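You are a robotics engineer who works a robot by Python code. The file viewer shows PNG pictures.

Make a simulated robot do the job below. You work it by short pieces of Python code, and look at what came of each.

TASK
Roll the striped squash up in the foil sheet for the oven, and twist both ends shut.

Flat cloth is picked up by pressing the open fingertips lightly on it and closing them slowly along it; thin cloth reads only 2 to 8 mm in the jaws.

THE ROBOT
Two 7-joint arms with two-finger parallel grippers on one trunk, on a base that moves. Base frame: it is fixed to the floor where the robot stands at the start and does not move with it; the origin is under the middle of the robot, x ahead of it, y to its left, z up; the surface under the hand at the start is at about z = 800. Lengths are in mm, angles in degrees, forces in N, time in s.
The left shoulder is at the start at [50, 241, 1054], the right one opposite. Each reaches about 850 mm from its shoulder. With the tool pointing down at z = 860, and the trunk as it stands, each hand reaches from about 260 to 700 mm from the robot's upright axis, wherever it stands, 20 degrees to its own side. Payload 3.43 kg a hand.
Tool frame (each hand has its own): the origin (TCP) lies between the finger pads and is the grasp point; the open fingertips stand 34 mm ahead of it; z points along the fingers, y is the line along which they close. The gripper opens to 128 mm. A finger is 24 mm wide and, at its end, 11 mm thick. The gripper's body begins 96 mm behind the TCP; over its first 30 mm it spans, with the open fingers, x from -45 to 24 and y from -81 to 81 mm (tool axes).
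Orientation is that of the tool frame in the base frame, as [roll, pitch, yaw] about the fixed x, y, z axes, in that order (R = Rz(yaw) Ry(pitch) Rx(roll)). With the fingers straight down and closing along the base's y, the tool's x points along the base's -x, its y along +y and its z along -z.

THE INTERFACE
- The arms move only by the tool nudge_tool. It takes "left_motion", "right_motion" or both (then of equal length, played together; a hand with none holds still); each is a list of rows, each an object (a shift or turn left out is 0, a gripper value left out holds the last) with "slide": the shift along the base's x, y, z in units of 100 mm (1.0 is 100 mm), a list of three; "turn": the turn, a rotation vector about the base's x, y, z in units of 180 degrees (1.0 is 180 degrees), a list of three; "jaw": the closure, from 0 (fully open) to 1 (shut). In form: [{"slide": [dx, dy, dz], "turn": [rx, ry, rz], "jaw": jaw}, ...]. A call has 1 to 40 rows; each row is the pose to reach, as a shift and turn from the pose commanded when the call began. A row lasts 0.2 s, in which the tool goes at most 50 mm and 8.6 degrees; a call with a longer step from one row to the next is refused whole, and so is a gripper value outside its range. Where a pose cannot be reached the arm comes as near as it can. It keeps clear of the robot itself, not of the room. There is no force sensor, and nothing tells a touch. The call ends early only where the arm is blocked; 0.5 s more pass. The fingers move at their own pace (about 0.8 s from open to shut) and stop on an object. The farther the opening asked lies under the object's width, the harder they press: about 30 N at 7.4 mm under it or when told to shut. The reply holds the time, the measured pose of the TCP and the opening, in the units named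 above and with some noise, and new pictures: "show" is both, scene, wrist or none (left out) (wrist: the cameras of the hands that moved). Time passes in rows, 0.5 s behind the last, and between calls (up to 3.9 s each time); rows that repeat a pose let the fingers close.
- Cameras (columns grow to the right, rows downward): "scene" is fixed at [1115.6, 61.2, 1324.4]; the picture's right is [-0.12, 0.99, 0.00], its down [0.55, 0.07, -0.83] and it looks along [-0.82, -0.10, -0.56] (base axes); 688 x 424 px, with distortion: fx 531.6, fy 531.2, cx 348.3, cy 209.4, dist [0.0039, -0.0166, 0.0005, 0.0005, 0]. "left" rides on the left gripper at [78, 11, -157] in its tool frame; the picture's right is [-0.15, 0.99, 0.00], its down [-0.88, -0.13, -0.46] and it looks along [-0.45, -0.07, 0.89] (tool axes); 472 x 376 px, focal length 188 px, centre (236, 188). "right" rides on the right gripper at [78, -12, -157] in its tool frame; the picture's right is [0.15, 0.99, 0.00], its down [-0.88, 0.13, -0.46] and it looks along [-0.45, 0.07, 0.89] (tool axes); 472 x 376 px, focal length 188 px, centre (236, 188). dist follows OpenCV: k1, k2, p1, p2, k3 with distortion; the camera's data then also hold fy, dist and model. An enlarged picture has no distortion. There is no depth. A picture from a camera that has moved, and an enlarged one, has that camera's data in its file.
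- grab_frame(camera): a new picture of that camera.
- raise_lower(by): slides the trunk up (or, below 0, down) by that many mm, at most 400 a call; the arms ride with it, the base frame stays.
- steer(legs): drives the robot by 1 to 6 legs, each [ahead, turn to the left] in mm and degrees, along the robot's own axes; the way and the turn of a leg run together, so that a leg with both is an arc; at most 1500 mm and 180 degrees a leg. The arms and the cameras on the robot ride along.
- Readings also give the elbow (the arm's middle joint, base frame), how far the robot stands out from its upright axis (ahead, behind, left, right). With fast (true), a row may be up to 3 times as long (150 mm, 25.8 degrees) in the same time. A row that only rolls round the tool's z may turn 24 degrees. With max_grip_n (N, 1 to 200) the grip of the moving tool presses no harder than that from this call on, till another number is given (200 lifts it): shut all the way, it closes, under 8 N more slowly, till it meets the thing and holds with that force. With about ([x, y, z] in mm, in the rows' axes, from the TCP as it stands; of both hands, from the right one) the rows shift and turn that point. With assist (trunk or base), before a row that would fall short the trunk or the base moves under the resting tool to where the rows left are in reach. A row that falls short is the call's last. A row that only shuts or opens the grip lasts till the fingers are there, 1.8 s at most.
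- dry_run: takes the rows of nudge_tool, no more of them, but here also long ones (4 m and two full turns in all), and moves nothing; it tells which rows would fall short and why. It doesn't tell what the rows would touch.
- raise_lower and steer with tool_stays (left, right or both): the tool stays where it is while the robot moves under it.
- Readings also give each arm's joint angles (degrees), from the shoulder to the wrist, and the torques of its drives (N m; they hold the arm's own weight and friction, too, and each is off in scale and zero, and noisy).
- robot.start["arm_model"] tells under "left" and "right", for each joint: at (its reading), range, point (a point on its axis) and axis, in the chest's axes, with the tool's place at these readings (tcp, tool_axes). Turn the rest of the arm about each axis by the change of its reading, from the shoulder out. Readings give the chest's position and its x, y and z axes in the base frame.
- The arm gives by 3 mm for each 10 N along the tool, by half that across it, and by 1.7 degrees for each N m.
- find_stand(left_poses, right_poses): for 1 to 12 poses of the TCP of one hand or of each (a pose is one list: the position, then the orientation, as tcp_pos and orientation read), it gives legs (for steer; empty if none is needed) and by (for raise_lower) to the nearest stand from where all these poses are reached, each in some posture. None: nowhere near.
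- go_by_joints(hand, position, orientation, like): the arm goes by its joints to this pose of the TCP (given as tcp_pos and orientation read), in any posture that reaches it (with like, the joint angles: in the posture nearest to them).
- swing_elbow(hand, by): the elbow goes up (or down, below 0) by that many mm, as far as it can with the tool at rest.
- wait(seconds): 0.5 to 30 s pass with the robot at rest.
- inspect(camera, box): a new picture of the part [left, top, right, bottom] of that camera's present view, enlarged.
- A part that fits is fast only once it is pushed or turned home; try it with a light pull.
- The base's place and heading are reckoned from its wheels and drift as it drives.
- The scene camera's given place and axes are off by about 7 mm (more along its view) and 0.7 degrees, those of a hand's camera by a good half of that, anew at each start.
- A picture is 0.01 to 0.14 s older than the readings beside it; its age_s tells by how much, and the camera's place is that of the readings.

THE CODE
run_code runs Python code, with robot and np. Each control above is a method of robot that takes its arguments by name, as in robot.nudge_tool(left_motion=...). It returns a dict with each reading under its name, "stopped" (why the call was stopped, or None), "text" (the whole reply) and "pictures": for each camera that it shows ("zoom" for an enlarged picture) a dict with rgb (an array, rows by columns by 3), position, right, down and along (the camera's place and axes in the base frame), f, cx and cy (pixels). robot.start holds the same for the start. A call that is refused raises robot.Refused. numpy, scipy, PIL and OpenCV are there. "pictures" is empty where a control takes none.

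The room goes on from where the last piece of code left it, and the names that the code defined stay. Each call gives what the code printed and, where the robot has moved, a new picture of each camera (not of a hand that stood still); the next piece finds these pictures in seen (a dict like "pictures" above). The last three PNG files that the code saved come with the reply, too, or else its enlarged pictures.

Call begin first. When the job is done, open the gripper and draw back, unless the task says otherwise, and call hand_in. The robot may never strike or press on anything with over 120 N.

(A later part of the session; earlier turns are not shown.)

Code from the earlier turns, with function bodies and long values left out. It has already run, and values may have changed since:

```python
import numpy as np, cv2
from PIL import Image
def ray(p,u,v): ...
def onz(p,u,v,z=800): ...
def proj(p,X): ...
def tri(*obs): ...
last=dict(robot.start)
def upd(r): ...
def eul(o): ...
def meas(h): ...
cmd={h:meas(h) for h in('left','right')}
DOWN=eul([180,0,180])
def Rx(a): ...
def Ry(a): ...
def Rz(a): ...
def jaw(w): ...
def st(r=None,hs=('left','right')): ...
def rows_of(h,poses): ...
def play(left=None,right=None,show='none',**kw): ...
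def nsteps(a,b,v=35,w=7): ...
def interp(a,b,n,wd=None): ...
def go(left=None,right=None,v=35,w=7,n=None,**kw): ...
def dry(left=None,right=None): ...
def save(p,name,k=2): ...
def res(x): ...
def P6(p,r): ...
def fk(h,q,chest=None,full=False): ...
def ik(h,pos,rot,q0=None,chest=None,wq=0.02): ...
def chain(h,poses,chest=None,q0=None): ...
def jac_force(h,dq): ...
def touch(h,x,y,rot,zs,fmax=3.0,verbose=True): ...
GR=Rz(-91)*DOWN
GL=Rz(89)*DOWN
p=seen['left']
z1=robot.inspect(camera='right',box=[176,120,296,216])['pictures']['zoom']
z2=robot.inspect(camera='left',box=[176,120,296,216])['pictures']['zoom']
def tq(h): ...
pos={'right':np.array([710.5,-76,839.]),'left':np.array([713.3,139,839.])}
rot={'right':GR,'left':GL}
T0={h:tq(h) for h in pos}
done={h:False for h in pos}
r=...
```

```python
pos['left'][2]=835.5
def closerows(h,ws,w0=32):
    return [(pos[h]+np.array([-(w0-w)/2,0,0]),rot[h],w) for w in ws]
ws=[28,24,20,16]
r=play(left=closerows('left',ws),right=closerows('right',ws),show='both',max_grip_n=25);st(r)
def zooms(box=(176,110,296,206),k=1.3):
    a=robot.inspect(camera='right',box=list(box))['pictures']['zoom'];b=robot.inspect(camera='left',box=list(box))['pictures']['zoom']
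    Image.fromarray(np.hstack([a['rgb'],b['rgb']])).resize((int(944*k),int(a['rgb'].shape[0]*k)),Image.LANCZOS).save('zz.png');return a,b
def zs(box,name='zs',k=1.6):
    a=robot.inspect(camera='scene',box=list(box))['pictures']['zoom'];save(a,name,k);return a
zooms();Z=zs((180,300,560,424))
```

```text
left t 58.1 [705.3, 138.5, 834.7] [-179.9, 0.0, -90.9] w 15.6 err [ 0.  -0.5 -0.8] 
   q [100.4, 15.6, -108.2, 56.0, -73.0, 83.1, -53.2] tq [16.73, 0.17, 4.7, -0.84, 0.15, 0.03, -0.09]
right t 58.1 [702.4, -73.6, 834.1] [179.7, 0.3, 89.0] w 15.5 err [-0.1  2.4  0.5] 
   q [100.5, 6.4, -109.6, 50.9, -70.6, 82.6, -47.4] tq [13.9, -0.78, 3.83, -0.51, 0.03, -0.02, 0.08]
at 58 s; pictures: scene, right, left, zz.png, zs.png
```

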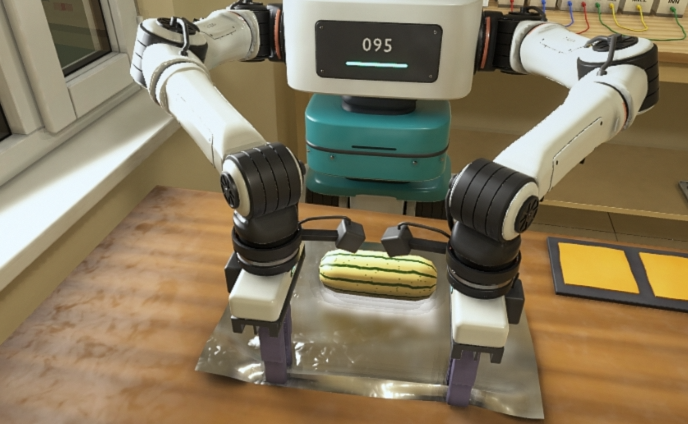

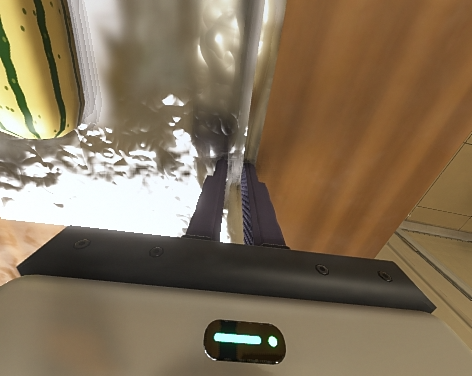

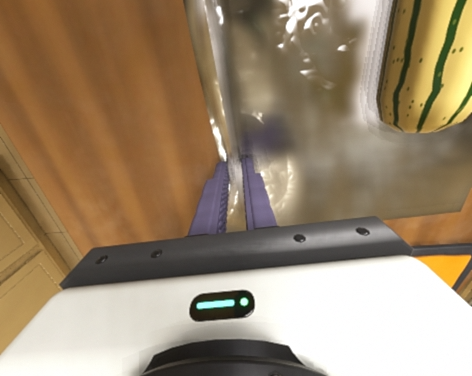

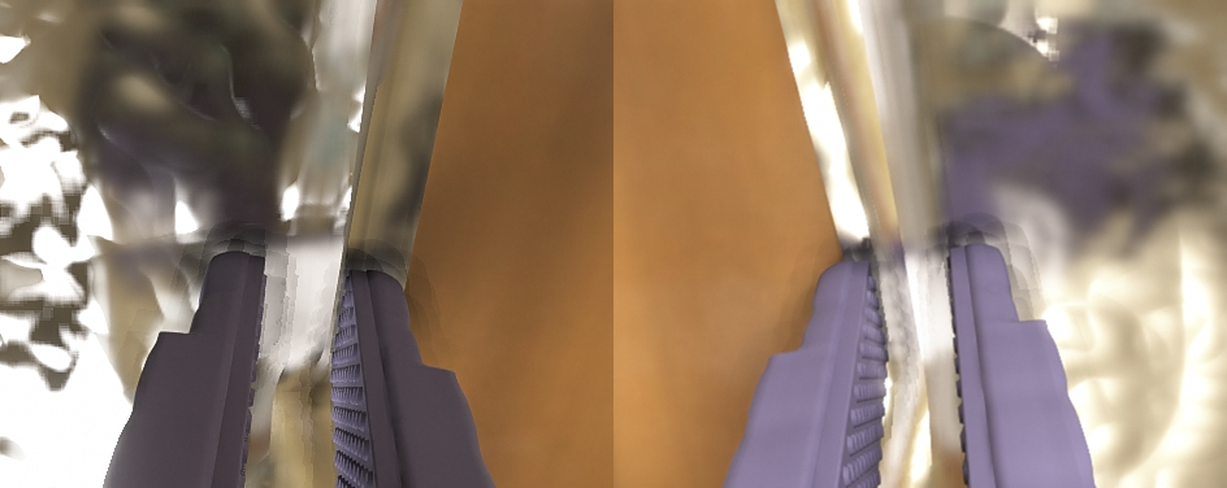

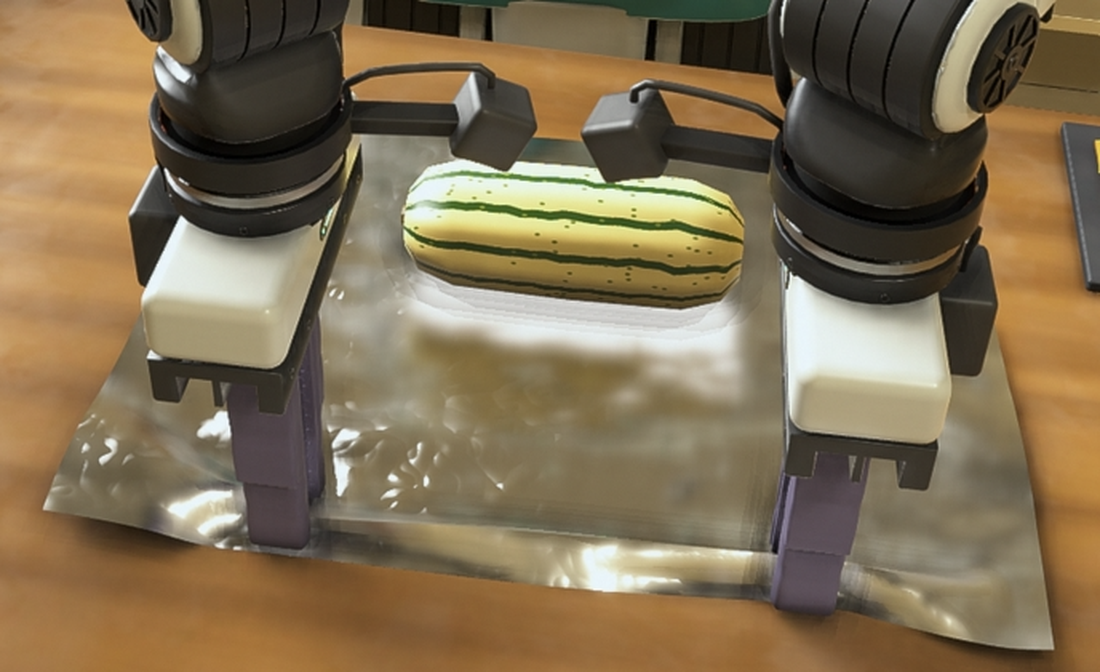

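```python
ws=[12,8,4,0,0,0]
r=play(left=closerows('left',ws),right=closerows('right',ws),max_grip_n=25);st(r)
pl,pr=cmd['left'][0].copy(),cmd['right'][0].copy();print(pl,pr)
r=go(left=([pl[0]-2,139,860],GL),right=([pr[0]-2,-76,860],GR),v=7,show='both');st(r)
zooms();Z=zs((180,220,560,424))
```

```text
left t 59.4 [697.0, 139.9, 835.0] [-179.8, -0.2, -90.9] w 1.7 err [-0.3  0.9 -0.5] 
   q [101.1, 17.5, -108.3, 60.0, -73.3, 82.4, -51.1] tq [16.46, -0.21, 4.86, -1.66, -0.12, 0.22, -0.12]
right t 59.4 [694.4, -74.8, 836.0] [179.7, 0.0, 89.0] w 1.8 err [-0.1  1.2  2.4] 
   q [101.2, 8.1, -109.6, 54.9, -70.7, 81.9, -45.4] tq [13.26, -1.04, 3.95, -1.27, -0.07, 0.25, -0.02]
[697.3 139.  835.5] [694.5 -76.  833.6]
left t 60.7 [695.4, 137.9, 857.9] [-179.8, -0.1, -90.9] w 1.7 err [ 0.1 -1.1 -2.1] 
   q [103.2, 17.8, -107.4, 60.6, -72.6, 84.6, -50.8] tq [17.62, -0.59, 5.45, -2.0, 0.01, 0.03, -0.13]
right t 60.7 [691.8, -74.1, 857.9] [179.8, 0.1, 88.9] w 1.8 err [-0.7  1.9 -2.1] 
   q [103.3, 8.2, -108.5, 54.9, -69.8, 84.5, -45.4] tq [15.79, -1.21, 5.14, -1.71, -0.07, 0.06, 0.04]
at 61 s; pictures: scene, right, left, zz.png, zs.png
```

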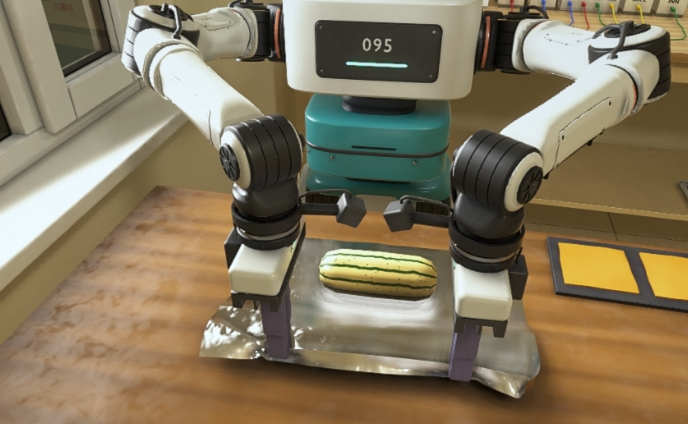

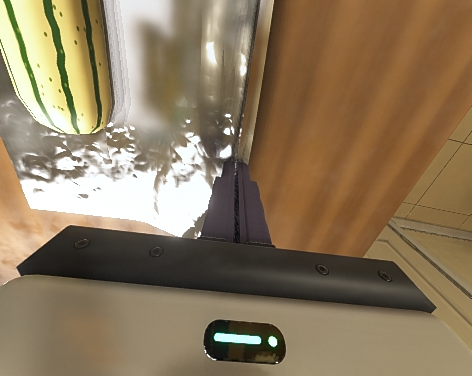

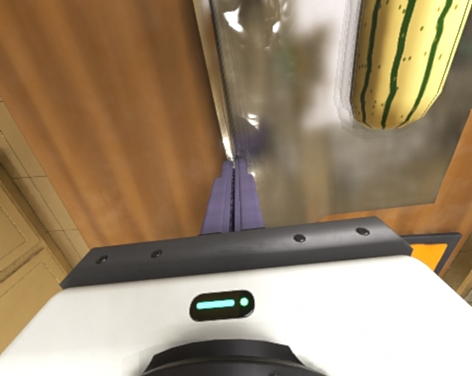

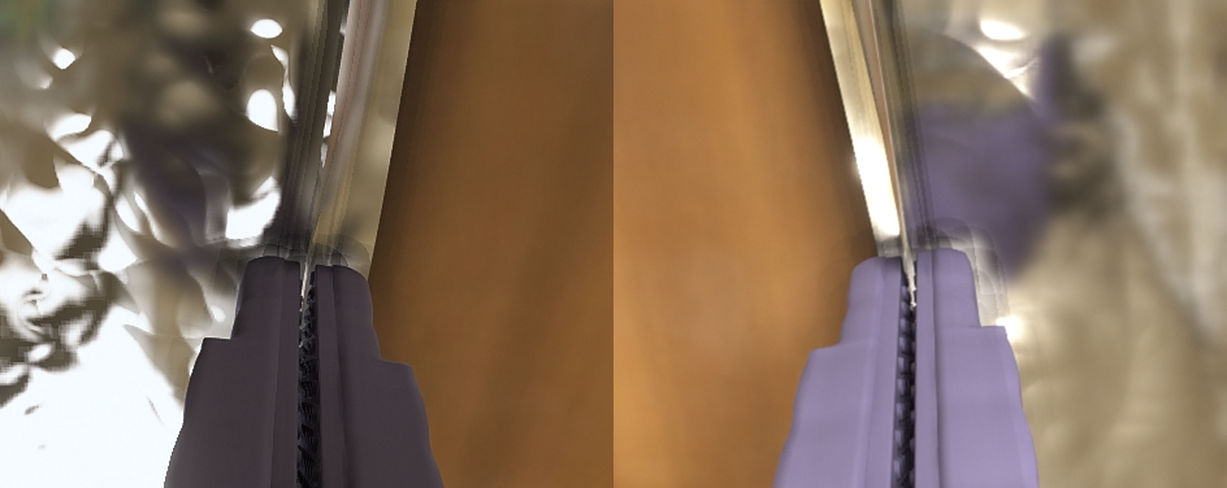

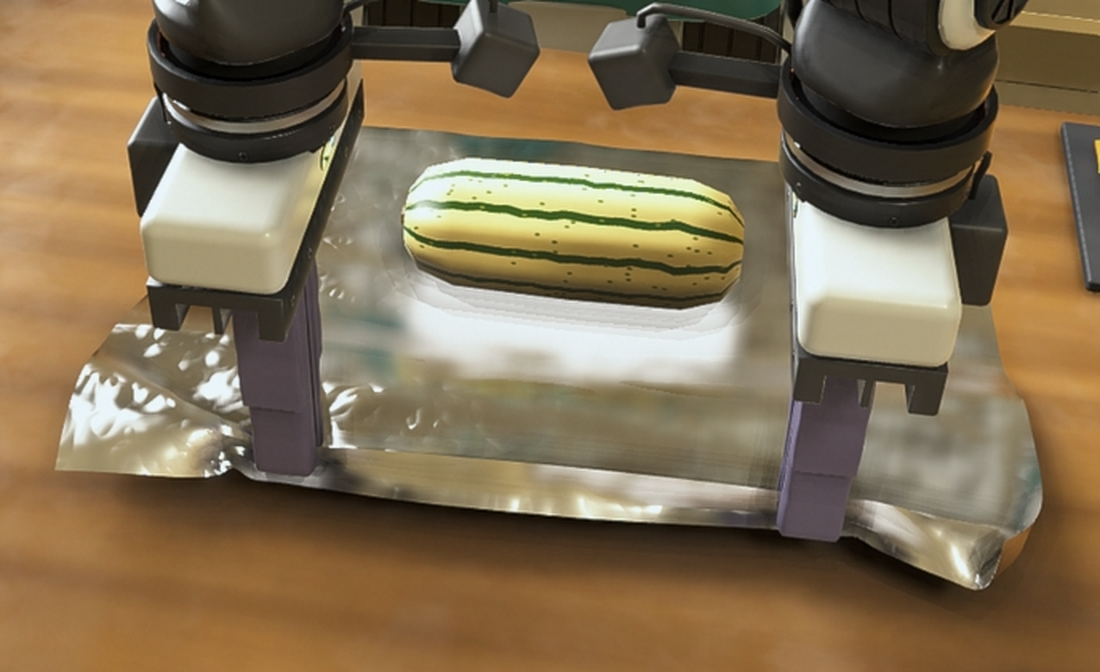

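```python
RS=35.5;XS=545.;LF=150.
def invol(h,th,pitch,slack=0,wd=None):
    t=np.radians(th);l=LF-slack-RS*t
    tip=np.array([XS+RS*np.sin(t)+l*np.cos(t),0,800+RS-RS*np.cos(t)+l*np.sin(t)])
    tip[1]=139 if h=='left' else -76;tip[0]+=1.5 if h=='left' else -1.5
    R_=Ry(-pitch)*rot[h]
    return (tip-34*R_.apply([0,0,1]),R_,wd)
ths=np.arange(15,91,5)
r=play(left=[invol('left',t,0,1) for t in ths],right=[invol('right',t,0,1) for t in ths],show='both');st(r)
Z=zs((180,150,560,384))
for ch in([108,0,1053],[20,0,1053]):
  for h in('left','right'):
    chain(h,[invol(h,t,p_)[:2] for t,p_ in[(120,30),(150,50),(180,55),(180,70)]],ch)
```

```text
left t 64.7 [583.4, 139.6, 962.7] [180.0, 0.1, -90.9] w 1.7 err [ 1.4  0.6 -0. ] 
   q [119.1, 30.1, -104.3, 89.8, -65.1, 91.3, -34.1] tq [13.95, -0.88, 6.0, -2.58, -0.03, 0.17, -0.14]
right t 64.7 [578.1, -75.0, 961.5] [179.8, 0.0, 88.9] w 1.8 err [-0.9  1.  -1.2] 
   q [120.0, 20.3, -104.9, 86.1, -62.1, 88.5, -27.2] tq [12.2, -0.75, 5.72, -1.94, -0.13, 0.24, 0.08]
left [522.4 139.  948.2] q [ 123.2   42.3 -101.6  132.   -94.6   81.4   -1.2] err 0.0 elbow [ 363.1  435.3 1182.2]
left [488.8 139.  916.6] q [ 117.1   31.7 -104.2  144.  -115.4   93.5   23.7] err 28.6 elbow [ 403.9  387.7 1173.5]
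left [480.2 139.  890.5] q [ 103.5   23.1 -104.3  144.  -127.9  109.2   31.6] err 40.6 elbow [ 443.8  345.  1116.4]
left [476.1 139.  882.6] q [ 114.8  -13.1 -137.2  144.  -132.   115.    79.8] err 40.6 elbow [ 435.4  157.6 1165. ]
right [519.4 -76.  948.2] q [ 125.8   28.1 -103.1  126.5  -92.    78.6    9. ] err 0.0 elbow [ 389.9 -369.9 1214.8]
right [485.8 -76.  916.6] q [ 122.4   17.2 -108.   144.  -117.8   90.9   40.4] err 3.2 elbow [ 416.2 -314.8 1209.3]
right [477.2 -76.  890.5] q [ 116.4    8.5 -112.6  144.  -125.    99.6   49.9] err 11.3 elbow [ 438.5 -268.7 1183.7]
right [473.1 -76.  882.6] q [ 113.6   -9.8 -126.4  144.  -134.5  115.    71. ] err 11.0 elbow [ 440.4 -172.8 1163.2]
left [522.4 139.  948.2] q [ 120.    38.2 -105.5  114.5  -96.6   75.9  -13.8] err 0.0 elbow [ 294.1  417.7 1175.9]
left [488.8 139.  916.6] q [ 113.3   40.9 -109.6  137.3 -131.4   81.9   12.2] err 0.0 elbow [ 299.3  429.8 1144.3]
left [480.2 139.  890.5] q [ 108.    39.  -114.5  141.  -145.2   86.5   19.6] err 0.0 elbow [ 312.3  422.4 1123.1]
left [476.1 139.  882.6] q [ 114.9   22.4 -137.9  143.5 -164.    96.2   46.2] err 0.0 elbow [ 340.7  347.  1162.5]
right [519.4 -76.  948.2] q [ 122.5   26.  -107.7  109.8  -93.6   73.6   -5. ] err 0.0 elbow [ 315.4 -359.8 1202.1]
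right [485.8 -76.  916.6] q [ 118.    24.6 -112.   131.4 -126.    81.8   24.5] err 0.0 elbow [ 329.4 -353.2 1182.2]
right [477.2 -76.  890.5] q [ 113.7   21.1 -116.7  134.8 -137.1   87.2   33.1] err 0.0 elbow [ 344.3 -336.4 1163.5]
right [473.1 -76.  882.6] q [ 107.9   12.9 -126.1  136.9 -156.3  102.6   45.1] err 0.0 elbow [ 364.7 -294.8 1135.5]
at 65 s; pictures: scene, right, left, zs.png
```

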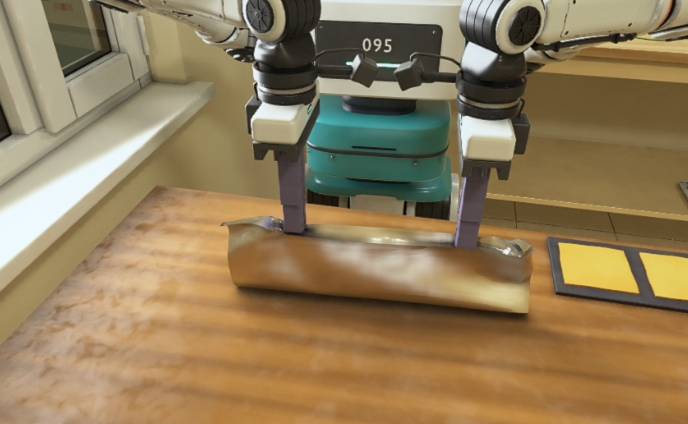

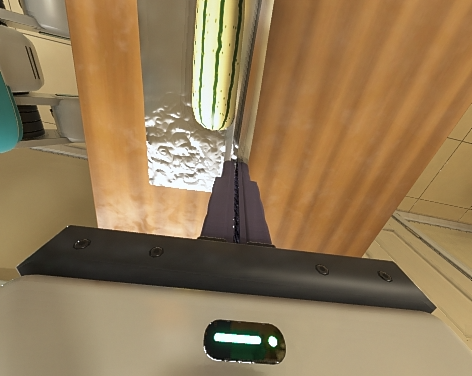

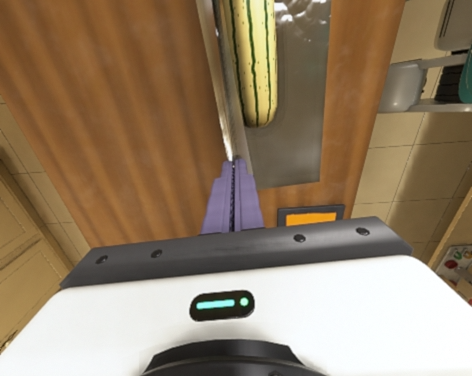

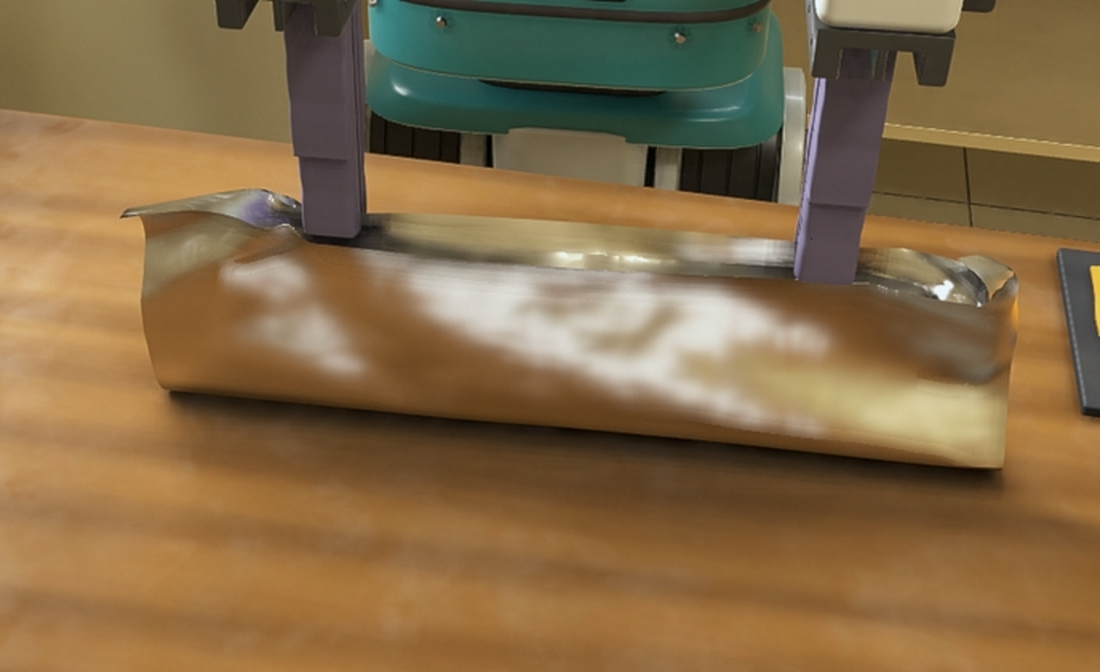

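```python
r=play(left=[invol('left',t,p_,3) for t,p_ in[(95,5),(100,10)]],right=[invol('right',t,p_,3) for t,p_ in[(95,5),(100,10)]])
r=upd(robot.steer(legs=[[-100,0]],tool_stays='both'));st(r);print(last['robot x, y, heading'],last['chest position'])
```

```text
left t 68.3 [561.4, 140.2, 956.1] [-169.9, 0.2, -90.9] w 1.7 err [ 0.6  1.2 -2.8] 
   q [116.8, 26.2, -105.6, 80.4, -74.0, 84.7, -39.5] tq [15.61, 0.19, 6.12, -2.04, -0.29, -0.19, -0.05]
right t 68.3 [557.5, -74.4, 959.5] [169.6, 0.1, 89.0] w 1.8 err [-0.3  1.6  0.6] 
   q [117.9, 16.3, -107.0, 76.1, -71.0, 83.3, -32.9] tq [13.59, -0.32, 5.72, -1.9, -0.37, -0.19, 0.09]
[11.5, -1.3, -0.1] [10.1, 0.8, 1050.8]
at 68 s; pictures: scene, right, left
```

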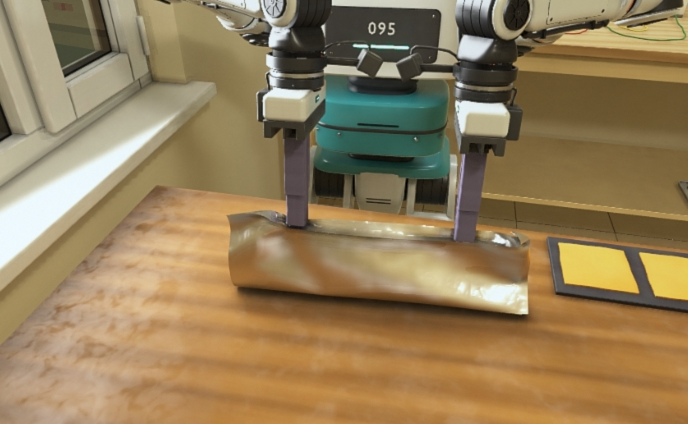

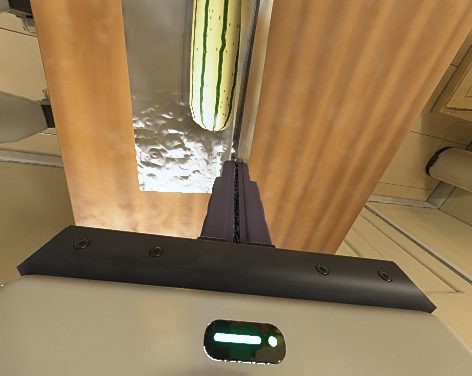

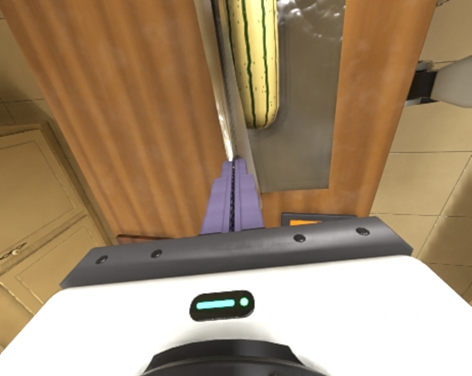

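```python
seq=[(t,min(t-90,45+(t-135)*0.46)) for t in np.arange(105,186,5)]
Lr=[invol('left',t,p_,1) for t,p_ in seq];Rr=[invol('right',t,p_,1) for t,p_ in seq]
d=dry(left=Lr,right=Rr)
if 'every row is in reach' in d['text']:
    r=play(left=Lr[:9],right=Rr[:9]);st(r);print(last['right_elbow'])
    r=play(left=Lr[9:],right=Rr[9:],show='both');st(r);print(last['right_elbow'])
    Z=zs((200,150,560,372));zooms((136,40,336,200))
```

```text
every row is in reach
left t 71.3 [492.9, 139.6, 919.1] [-130.4, 0.9, -90.7] w 1.7 err [ 0.4  0.6 -1.4] 
   q [120.5, 38.6, -116.4, 134.1, -128.6, 75.1, 13.1] tq [11.67, -1.03, 5.37, -1.01, -0.79, 0.32, -0.08]
right t 71.3 [488.2, -73.6, 919.9] [130.2, -0.7, 89.1] w 1.8 err [-1.3  2.4 -0.6] 
   q [126.2, 21.2, -119.0, 128.7, -122.2, 73.5, 26.8] tq [10.37, -0.09, 4.48, -1.65, -0.66, 0.58, 0.06]
[300.6, -336.2, 1220.4]
left t 73.4 [479.7, 139.8, 878.0] [-111.8, 0.9, -90.2] w 1.7 err [ 2.1  0.8 -2.6] 
   q [113.0, 26.4, -134.7, 141.1, -163.6, 92.5, 40.8] tq [12.04, 0.08, 3.66, 0.05, -0.62, 1.0, -0.02]
right t 73.4 [473.9, -74.0, 880.2] [111.7, -0.9, 89.5] w 1.8 err [-0.7  2.  -0.4] 
   q [115.7, 8.5, -130.9, 134.9, -150.3, 94.7, 51.6] tq [10.0, -0.15, 3.36, 0.13, -0.47, 1.11, 0.07]
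[345.8, -269.0, 1173.0]
at 74 s; pictures: scene, right, left, zs.png, zz.png
```

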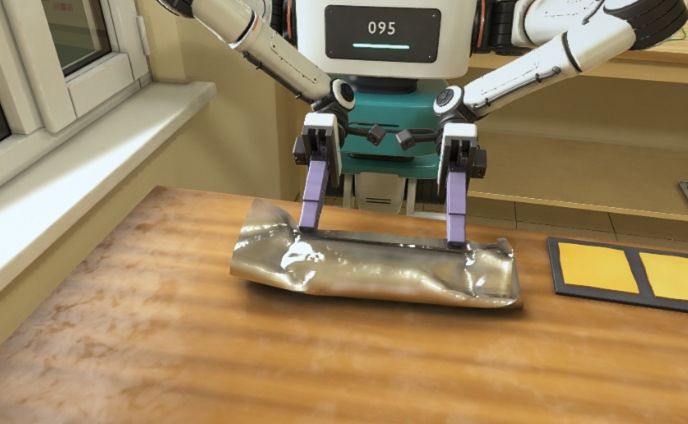

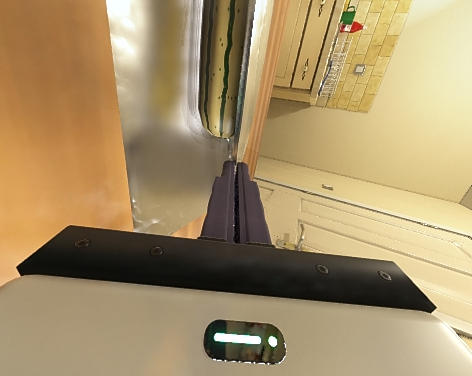

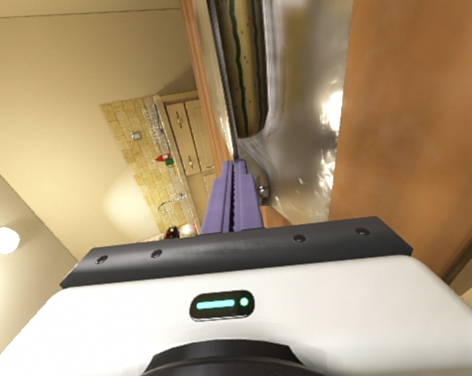

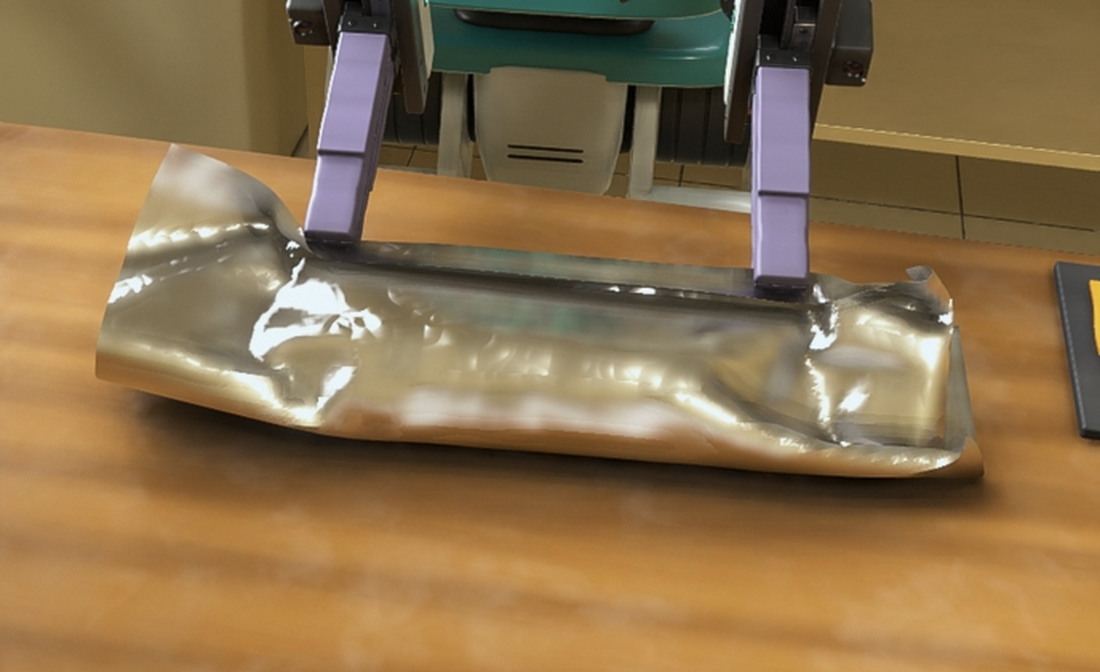

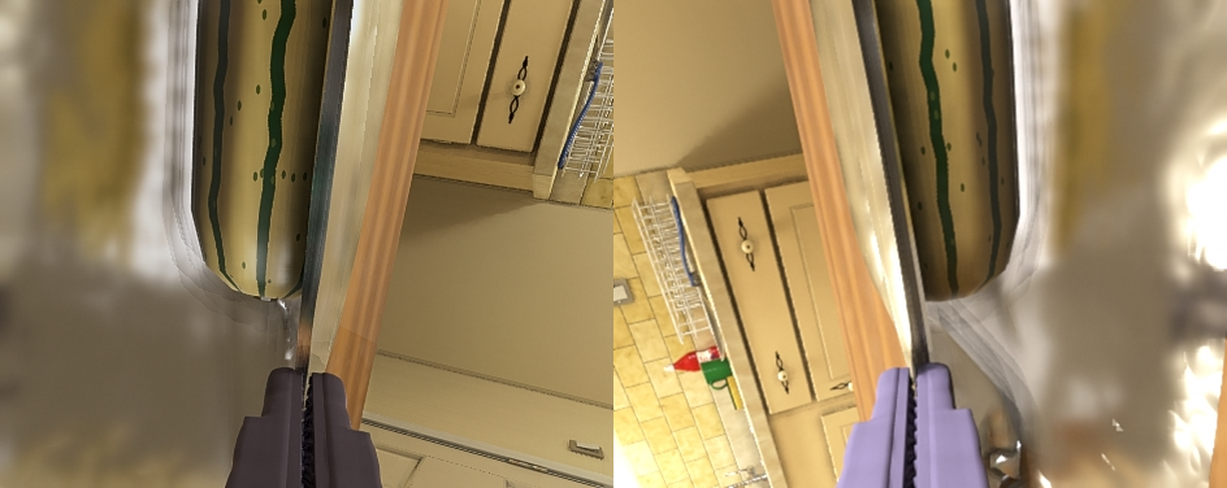

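```python
seq=[(190,67),(196,66),(202,65),(208,64)]
Lr=[invol('left',t,p_,0) for t,p_ in seq];Rr=[invol('right',t,p_,0) for t,p_ in seq]
d=dry(left=Lr,right=Rr)
if 'every row is in reach' in d['text']:
    r=play(left=Lr,right=Rr);st(r)
    r=go(left=(None,None,14),right=(None,None,14),n=3)
    back={h:cmd[h][0]-24*cmd[h][1].apply([0,0,1]) for h in cmd}
    dry(left=[(back['left'],cmd['left'][1])],right=[(back['right'],cmd['right'][1])])
    Z=zs((200,150,560,372));zooms((136,40,336,200))
```

```text
every row is in reach
left t 75.0 [482.2, 139.0, 869.2] [-115.6, 0.7, -90.3] w 1.7 err [ 1.6  0.  -2.6] 
   q [113.6, 27.8, -133.6, 139.9, -160.1, 87.8, 38.8] tq [11.21, -0.04, 3.61, 0.1, -0.68, 0.69, -0.05]
right t 75.0 [477.7, -74.4, 871.7] [115.6, -0.4, 89.2] w 1.8 err [ 0.1  1.6 -0.1] 
   q [116.1, 10.3, -129.9, 133.8, -147.6, 90.2, 48.8] tq [10.26, -0.27, 3.87, 0.05, -0.5, 1.0, 0.08]
left hand would fall short: row 1 (row 1: joint 4 at its end (1 is at the shoulder); short by 3.0 mm and 0.0 degrees; the last pose is in reach with the trunk moved by 50.0 mm; with assist the robot looks for a place from which the rows are in reach)
at 76 s; pictures: scene, right, left, zs.png, zz.png
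```

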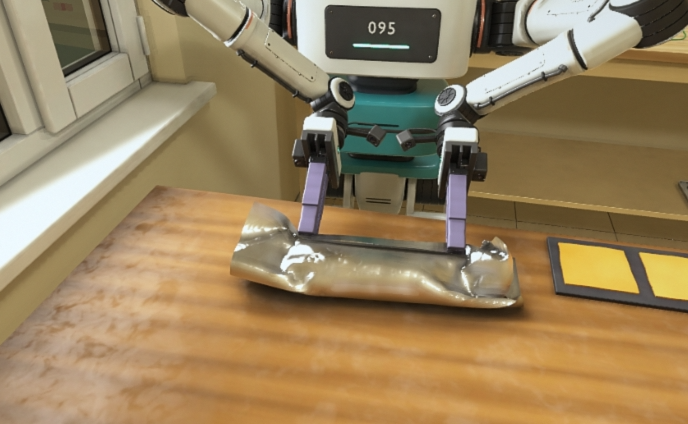

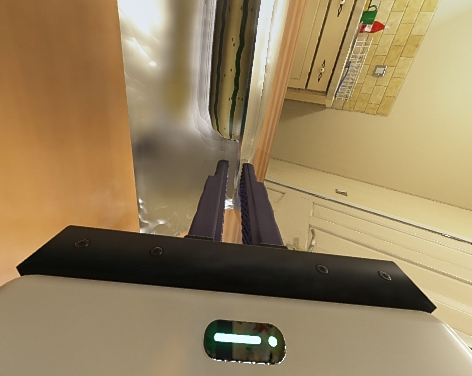

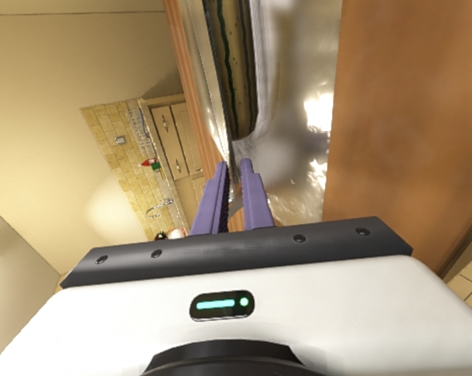

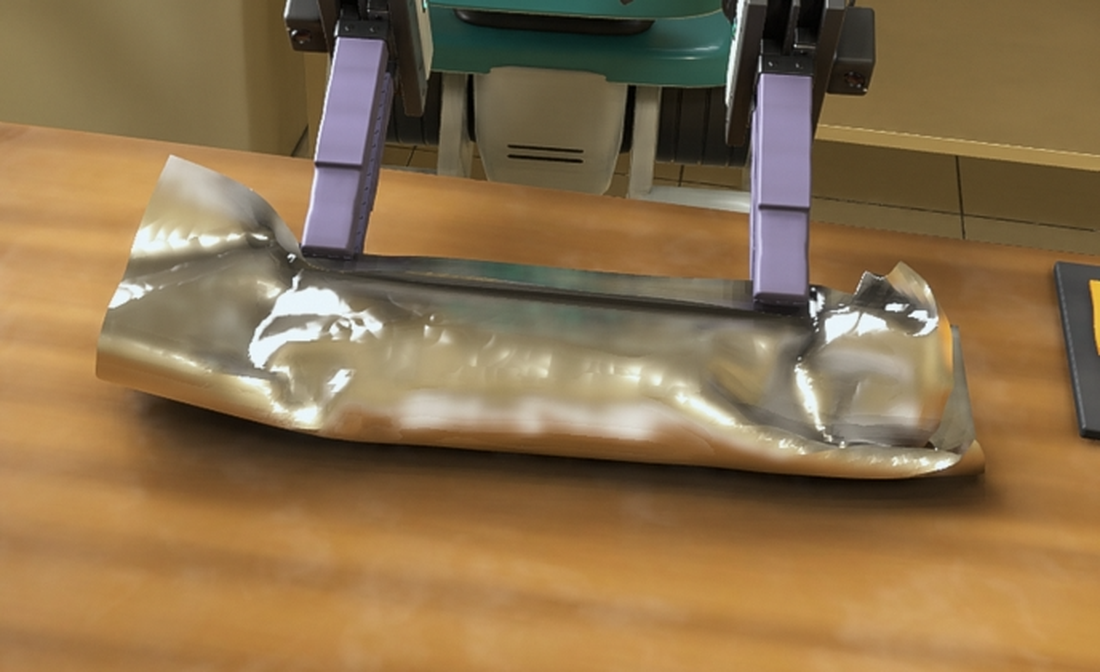

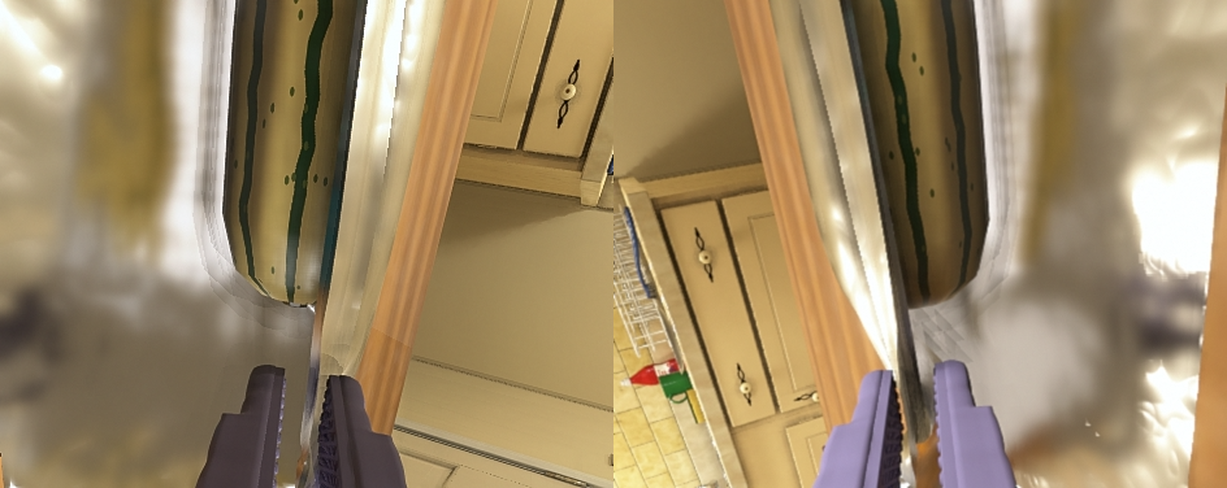

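```python
def tipof(h): return cmd[h][0]+34*cmd[h][1].apply([0,0,1])
def attip(tip,R_,wd=None): return (np.array(tip,float)-34*R_.apply([0,0,1]),R_,wd)
tg={h:attip(tipof(h)-26*cmd[h][1].apply([0,0,1]),Ry(-50)*rot[h],20) for h in cmd}
r=go(left=tg['left'],right=tg['right'],v=8,w=3);st(r)
tg={h:attip(tipof(h)+np.array([-15,0,35]),Ry(-30)*rot[h]) for h in cmd}
r=go(left=tg['left'],right=tg['right'],v=15,w=5,show='both');st(r)
Z=zs((200,150,560,372));zooms((136,40,336,240))
```

```text
left t 77.9 [463.6, 139.0, 889.4] [-129.9, 0.8, -90.4] w 19.5 err [ 1.8  0.  -0.8] 
   q [124.3, 33.4, -126.2, 140.4, -134.6, 74.7, 26.8] tq [11.29, -0.55, 4.96, -1.02, -0.66, 0.24, -0.1]
right t 77.9 [458.8, -74.3, 889.4] [129.4, -0.6, 89.1] w 19.5 err [ 0.   1.7 -0.8] 
   q [122.9, 18.1, -120.5, 134.4, -127.8, 78.6, 36.0] tq [9.31, -0.56, 4.56, -0.99, -0.82, 0.42, 0.08]
left t 79.4 [456.7, 140.9, 931.4] [-149.8, 0.6, -90.7] w 19.5 err [ 0.9  1.9 -1.4] 
   q [133.5, 37.1, -118.7, 126.9, -93.9, 67.3, -3.0] tq [10.49, -1.88, 4.85, -2.47, -0.61, -0.06, -0.04]
right t 79.4 [452.1, -75.2, 933.2] [149.4, -0.3, 89.1] w 19.5 err [-0.7  0.8  0.4] 
   q [129.4, 25.3, -112.0, 122.1, -92.8, 70.6, 6.7] tq [9.74, -1.4, 5.12, -2.18, -0.54, -0.1, 0.08]
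at 79 s; pictures: scene, right, left, zs.png, zz.png
```

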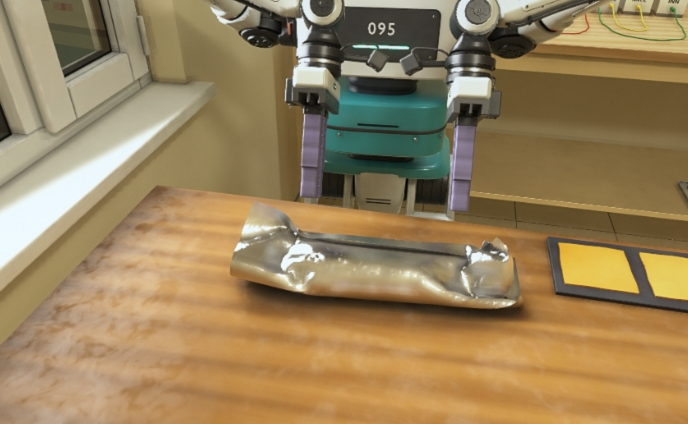

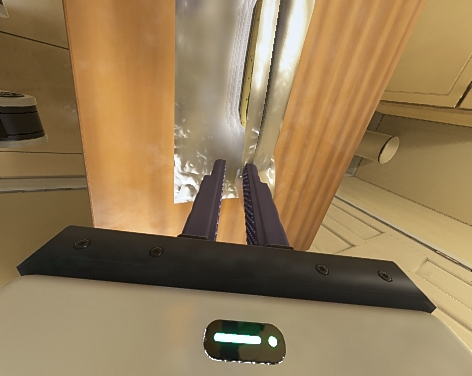

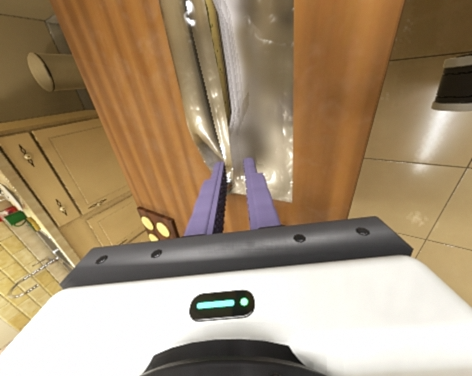

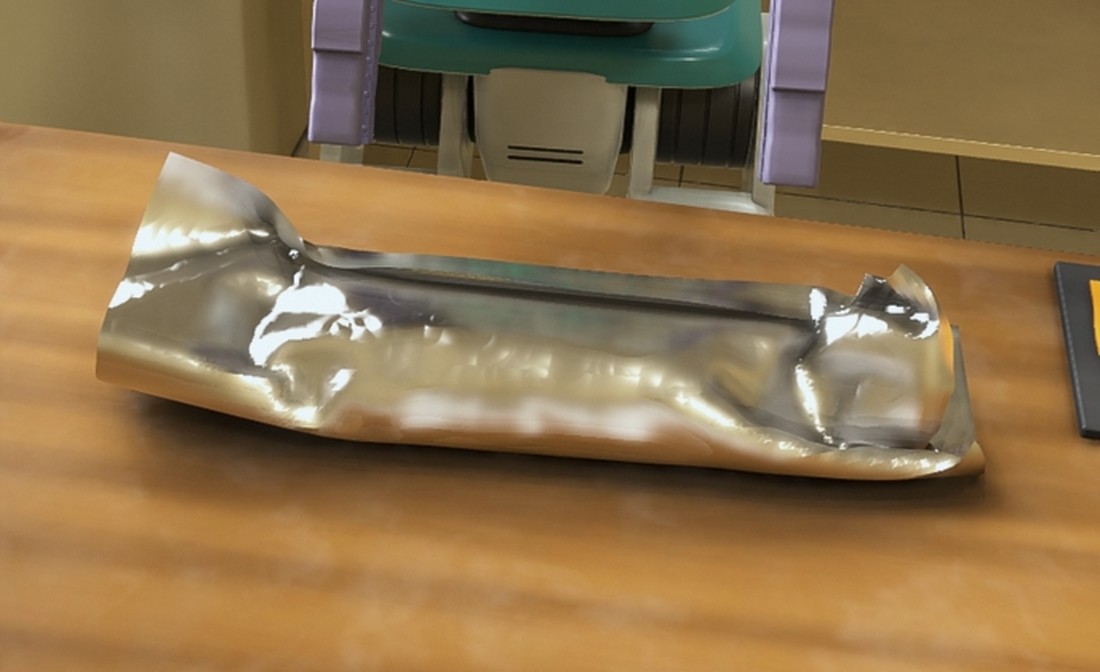

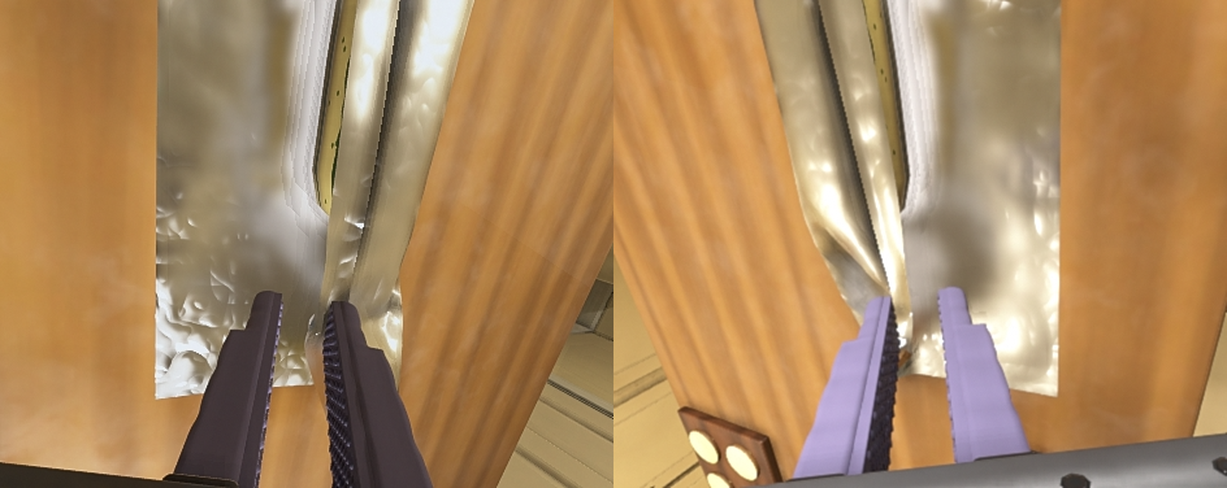

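```python
r=go(left=([490,150,990],Ry(-15)*Rz(45)*DOWN,128),right=([490,-90,990],Ry(-15)*Rz(-45)*DOWN,128),v=30,w=8);print(last['right_elbow'])
r=go(left=([530,140,950],Ry(-25)*DOWN),right=([530,-78,950],Ry(-25)*DOWN),v=30,w=8,show='both');st(r);print(last['right_elbow'])
A1=r['pictures']
a=robot.inspect(camera='right',box=[130,0,400,170])['pictures']['zoom'];save(a,'zr',2.4)
b=robot.inspect(camera='left',box=[72,0,342,170])['pictures']['zoom'];save(b,'zl',2.4)
```

```text
[295.6, -359.5, 1210.3]
left t 82.8 [530.5, 140.6, 948.0] [-179.9, 25.1, -180.0] w 128.1 err [ 0.5  0.6 -2. ] 
   q [125.0, 34.1, -112.9, 105.7, -86.4, 71.1, -110.8] tq [13.35, -1.8, 5.64, -2.19, -0.51, -0.32, -0.05]
right t 82.8 [529.2, -76.3, 950.4] [179.6, 25.1, -179.8] w 127.7 err [-0.8  1.7  0.4] 
   q [120.2, 25.0, -106.2, 101.0, -87.9, 74.9, -105.1] tq [12.11, -1.65, 6.41, -1.85, -0.44, -0.15, 0.06]
[314.8, -354.6, 1192.2]
at 83 s; pictures: scene, right, left, zr.png, zl.png
```

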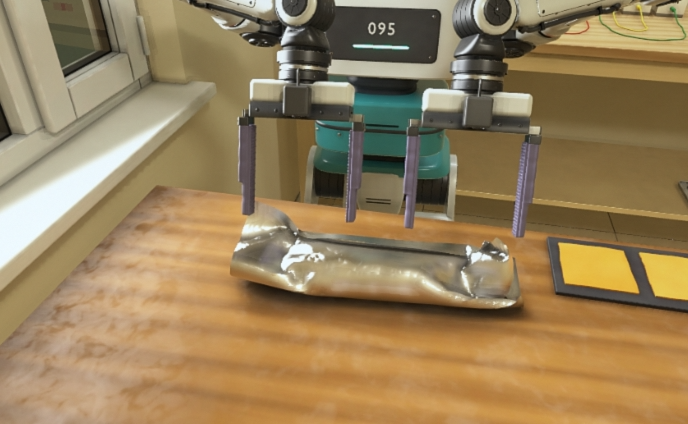

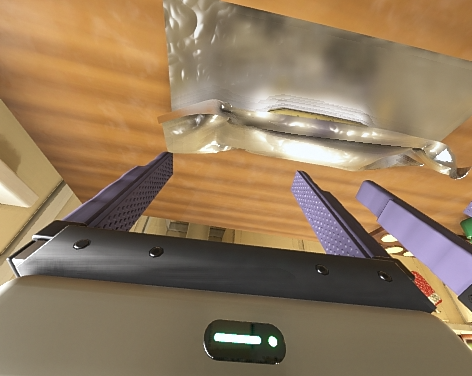

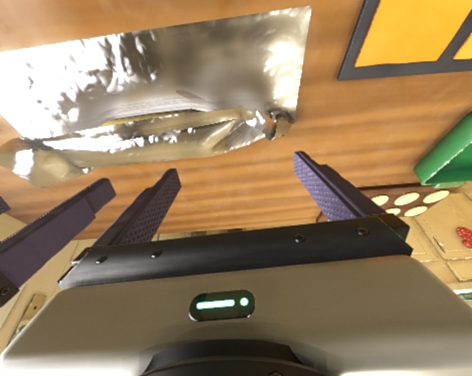

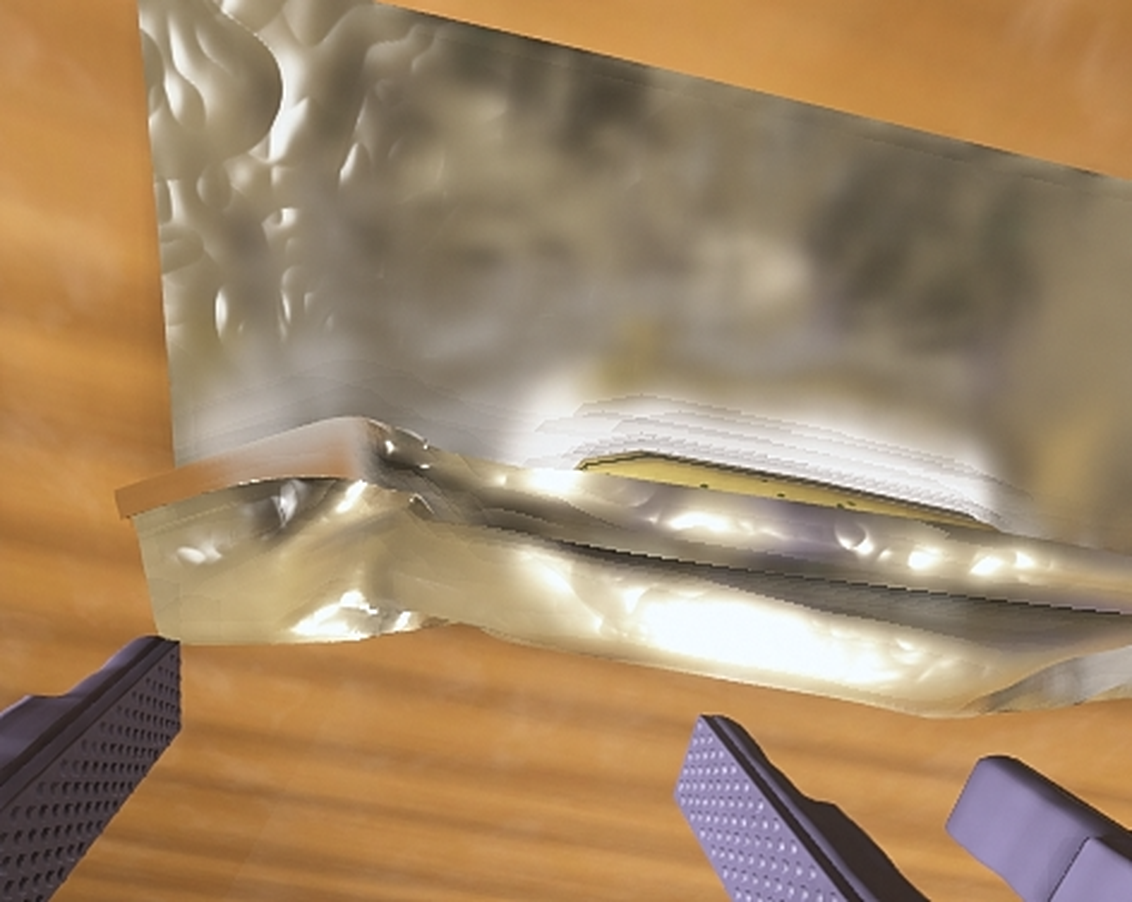

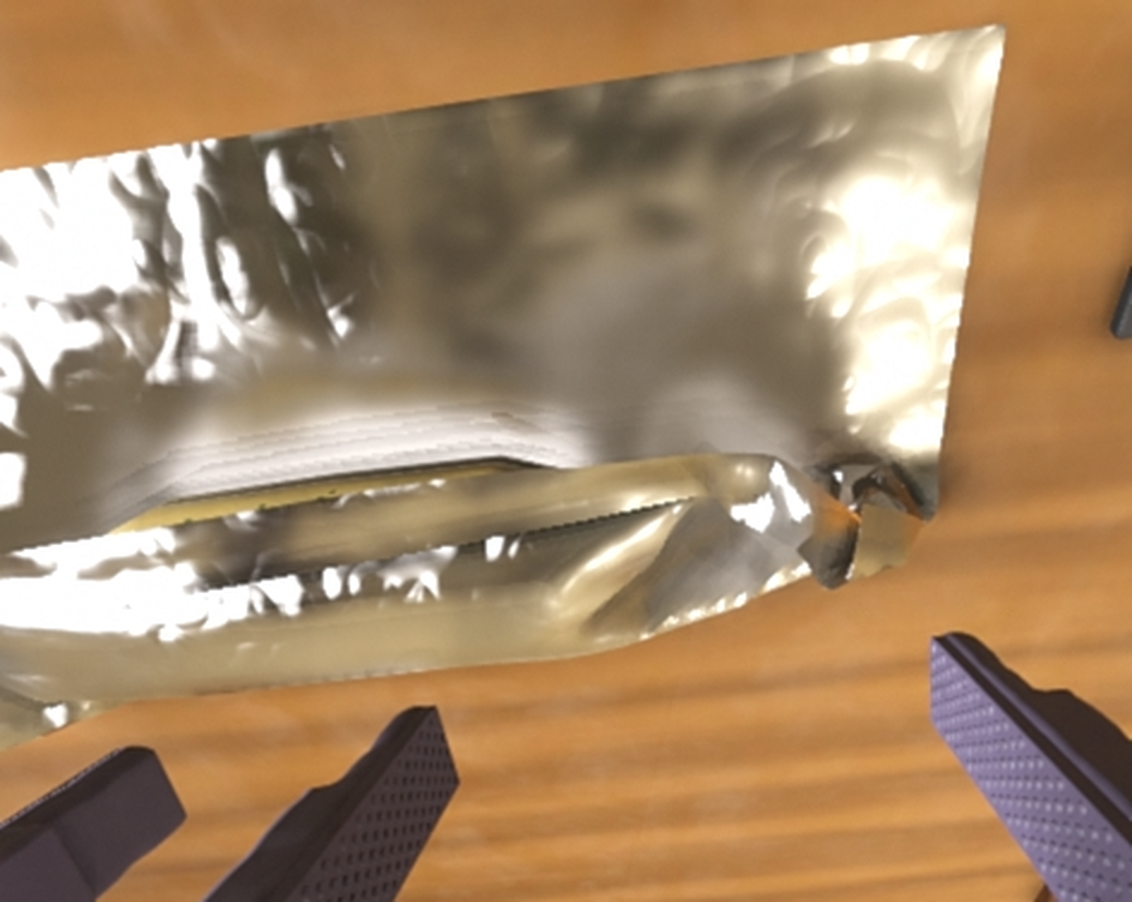

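```python
def plane(p,uv1,uv2,k=1):
    o,d1=ray(p,uv1[0]/k,uv1[1]/k);_,d2=ray(p,uv2[0]/k,uv2[1]/k);n=np.cross(d1,d2);n/=np.linalg.norm(n);return n,n@o
def line_at_y(pls,y):
    A=np.array([[n[0],n[2]] for n,c in pls]);b_=np.array([c-n[1]*y for n,c in pls]);x=np.linalg.lstsq(A,b_,rcond=None)[0];return np.array([x[0],y,x[1]])
e=[plane(Z,(420,271),(760,308),1.6),plane(a,(680,563),(1130,612),2.4)]
ap=[plane(Z,(420,255),(760,281),1.6),plane(a,(580,468),(985,527),2.4)]
for y in(-20,30,80):print('free edge',line_at_y(e,y),'apex',line_at_y(ap,y))
print('R corner',tri((Z,168/1.6,152/1.6),(a,120/2.4,517/2.4)),tri((Z,168/1.6,152/1.6),(a,116/2.4,492/2.4)))
print('L tip',tri((Z,900/1.6,264/1.6),(b,935/2.4,518/2.4)),tri((Z,866/1.6,274/1.6),(b,838/2.4,588/2.4)))
print('near edge',onz(a,380/2.4,2/2.4),onz(a,1130/2.4,182/2.4),onz(b,1004/2.4,26/2.4),onz(b,2/2.4,170/2.4))
print('squash near side',onz(a,650/2.4,452/2.4,818),onz(b,500/2.4,458/2.4,818))
print('far side',onz(Z,550/1.6,447/1.6,818))
```

```text
free edge [521.6 -20.  868.6] apex [501.  -20.  862.8]
free edge [520.8  30.  865.9] apex [500.4  30.  862.2]
free edge [520.   80.  863.2] apex [499.8  80.  861.6]
R corner (array([ 501.3, -152.1,  913.1]), [1.5, 1.5]) (array([ 497.3, -153.2,  910.3]), [1.2, 1.2])
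L tip (array([511.9, 198.9, 889.1]), [9.9, 9.9]) (array([527.6, 178.8, 891.8]), [6.4, 6.4])
near edge [ 430.2 -114.7  800. ] [435.   81.3 800. ] [442.1 239.8 800. ] [433.2 -12.1 800. ]
squash near side [517.  -20.2 818. ] [518.7  91.4 818. ]
far side [578.   38.1 818. ]
at 83 s; pictures: none, as the robot has not moved
```

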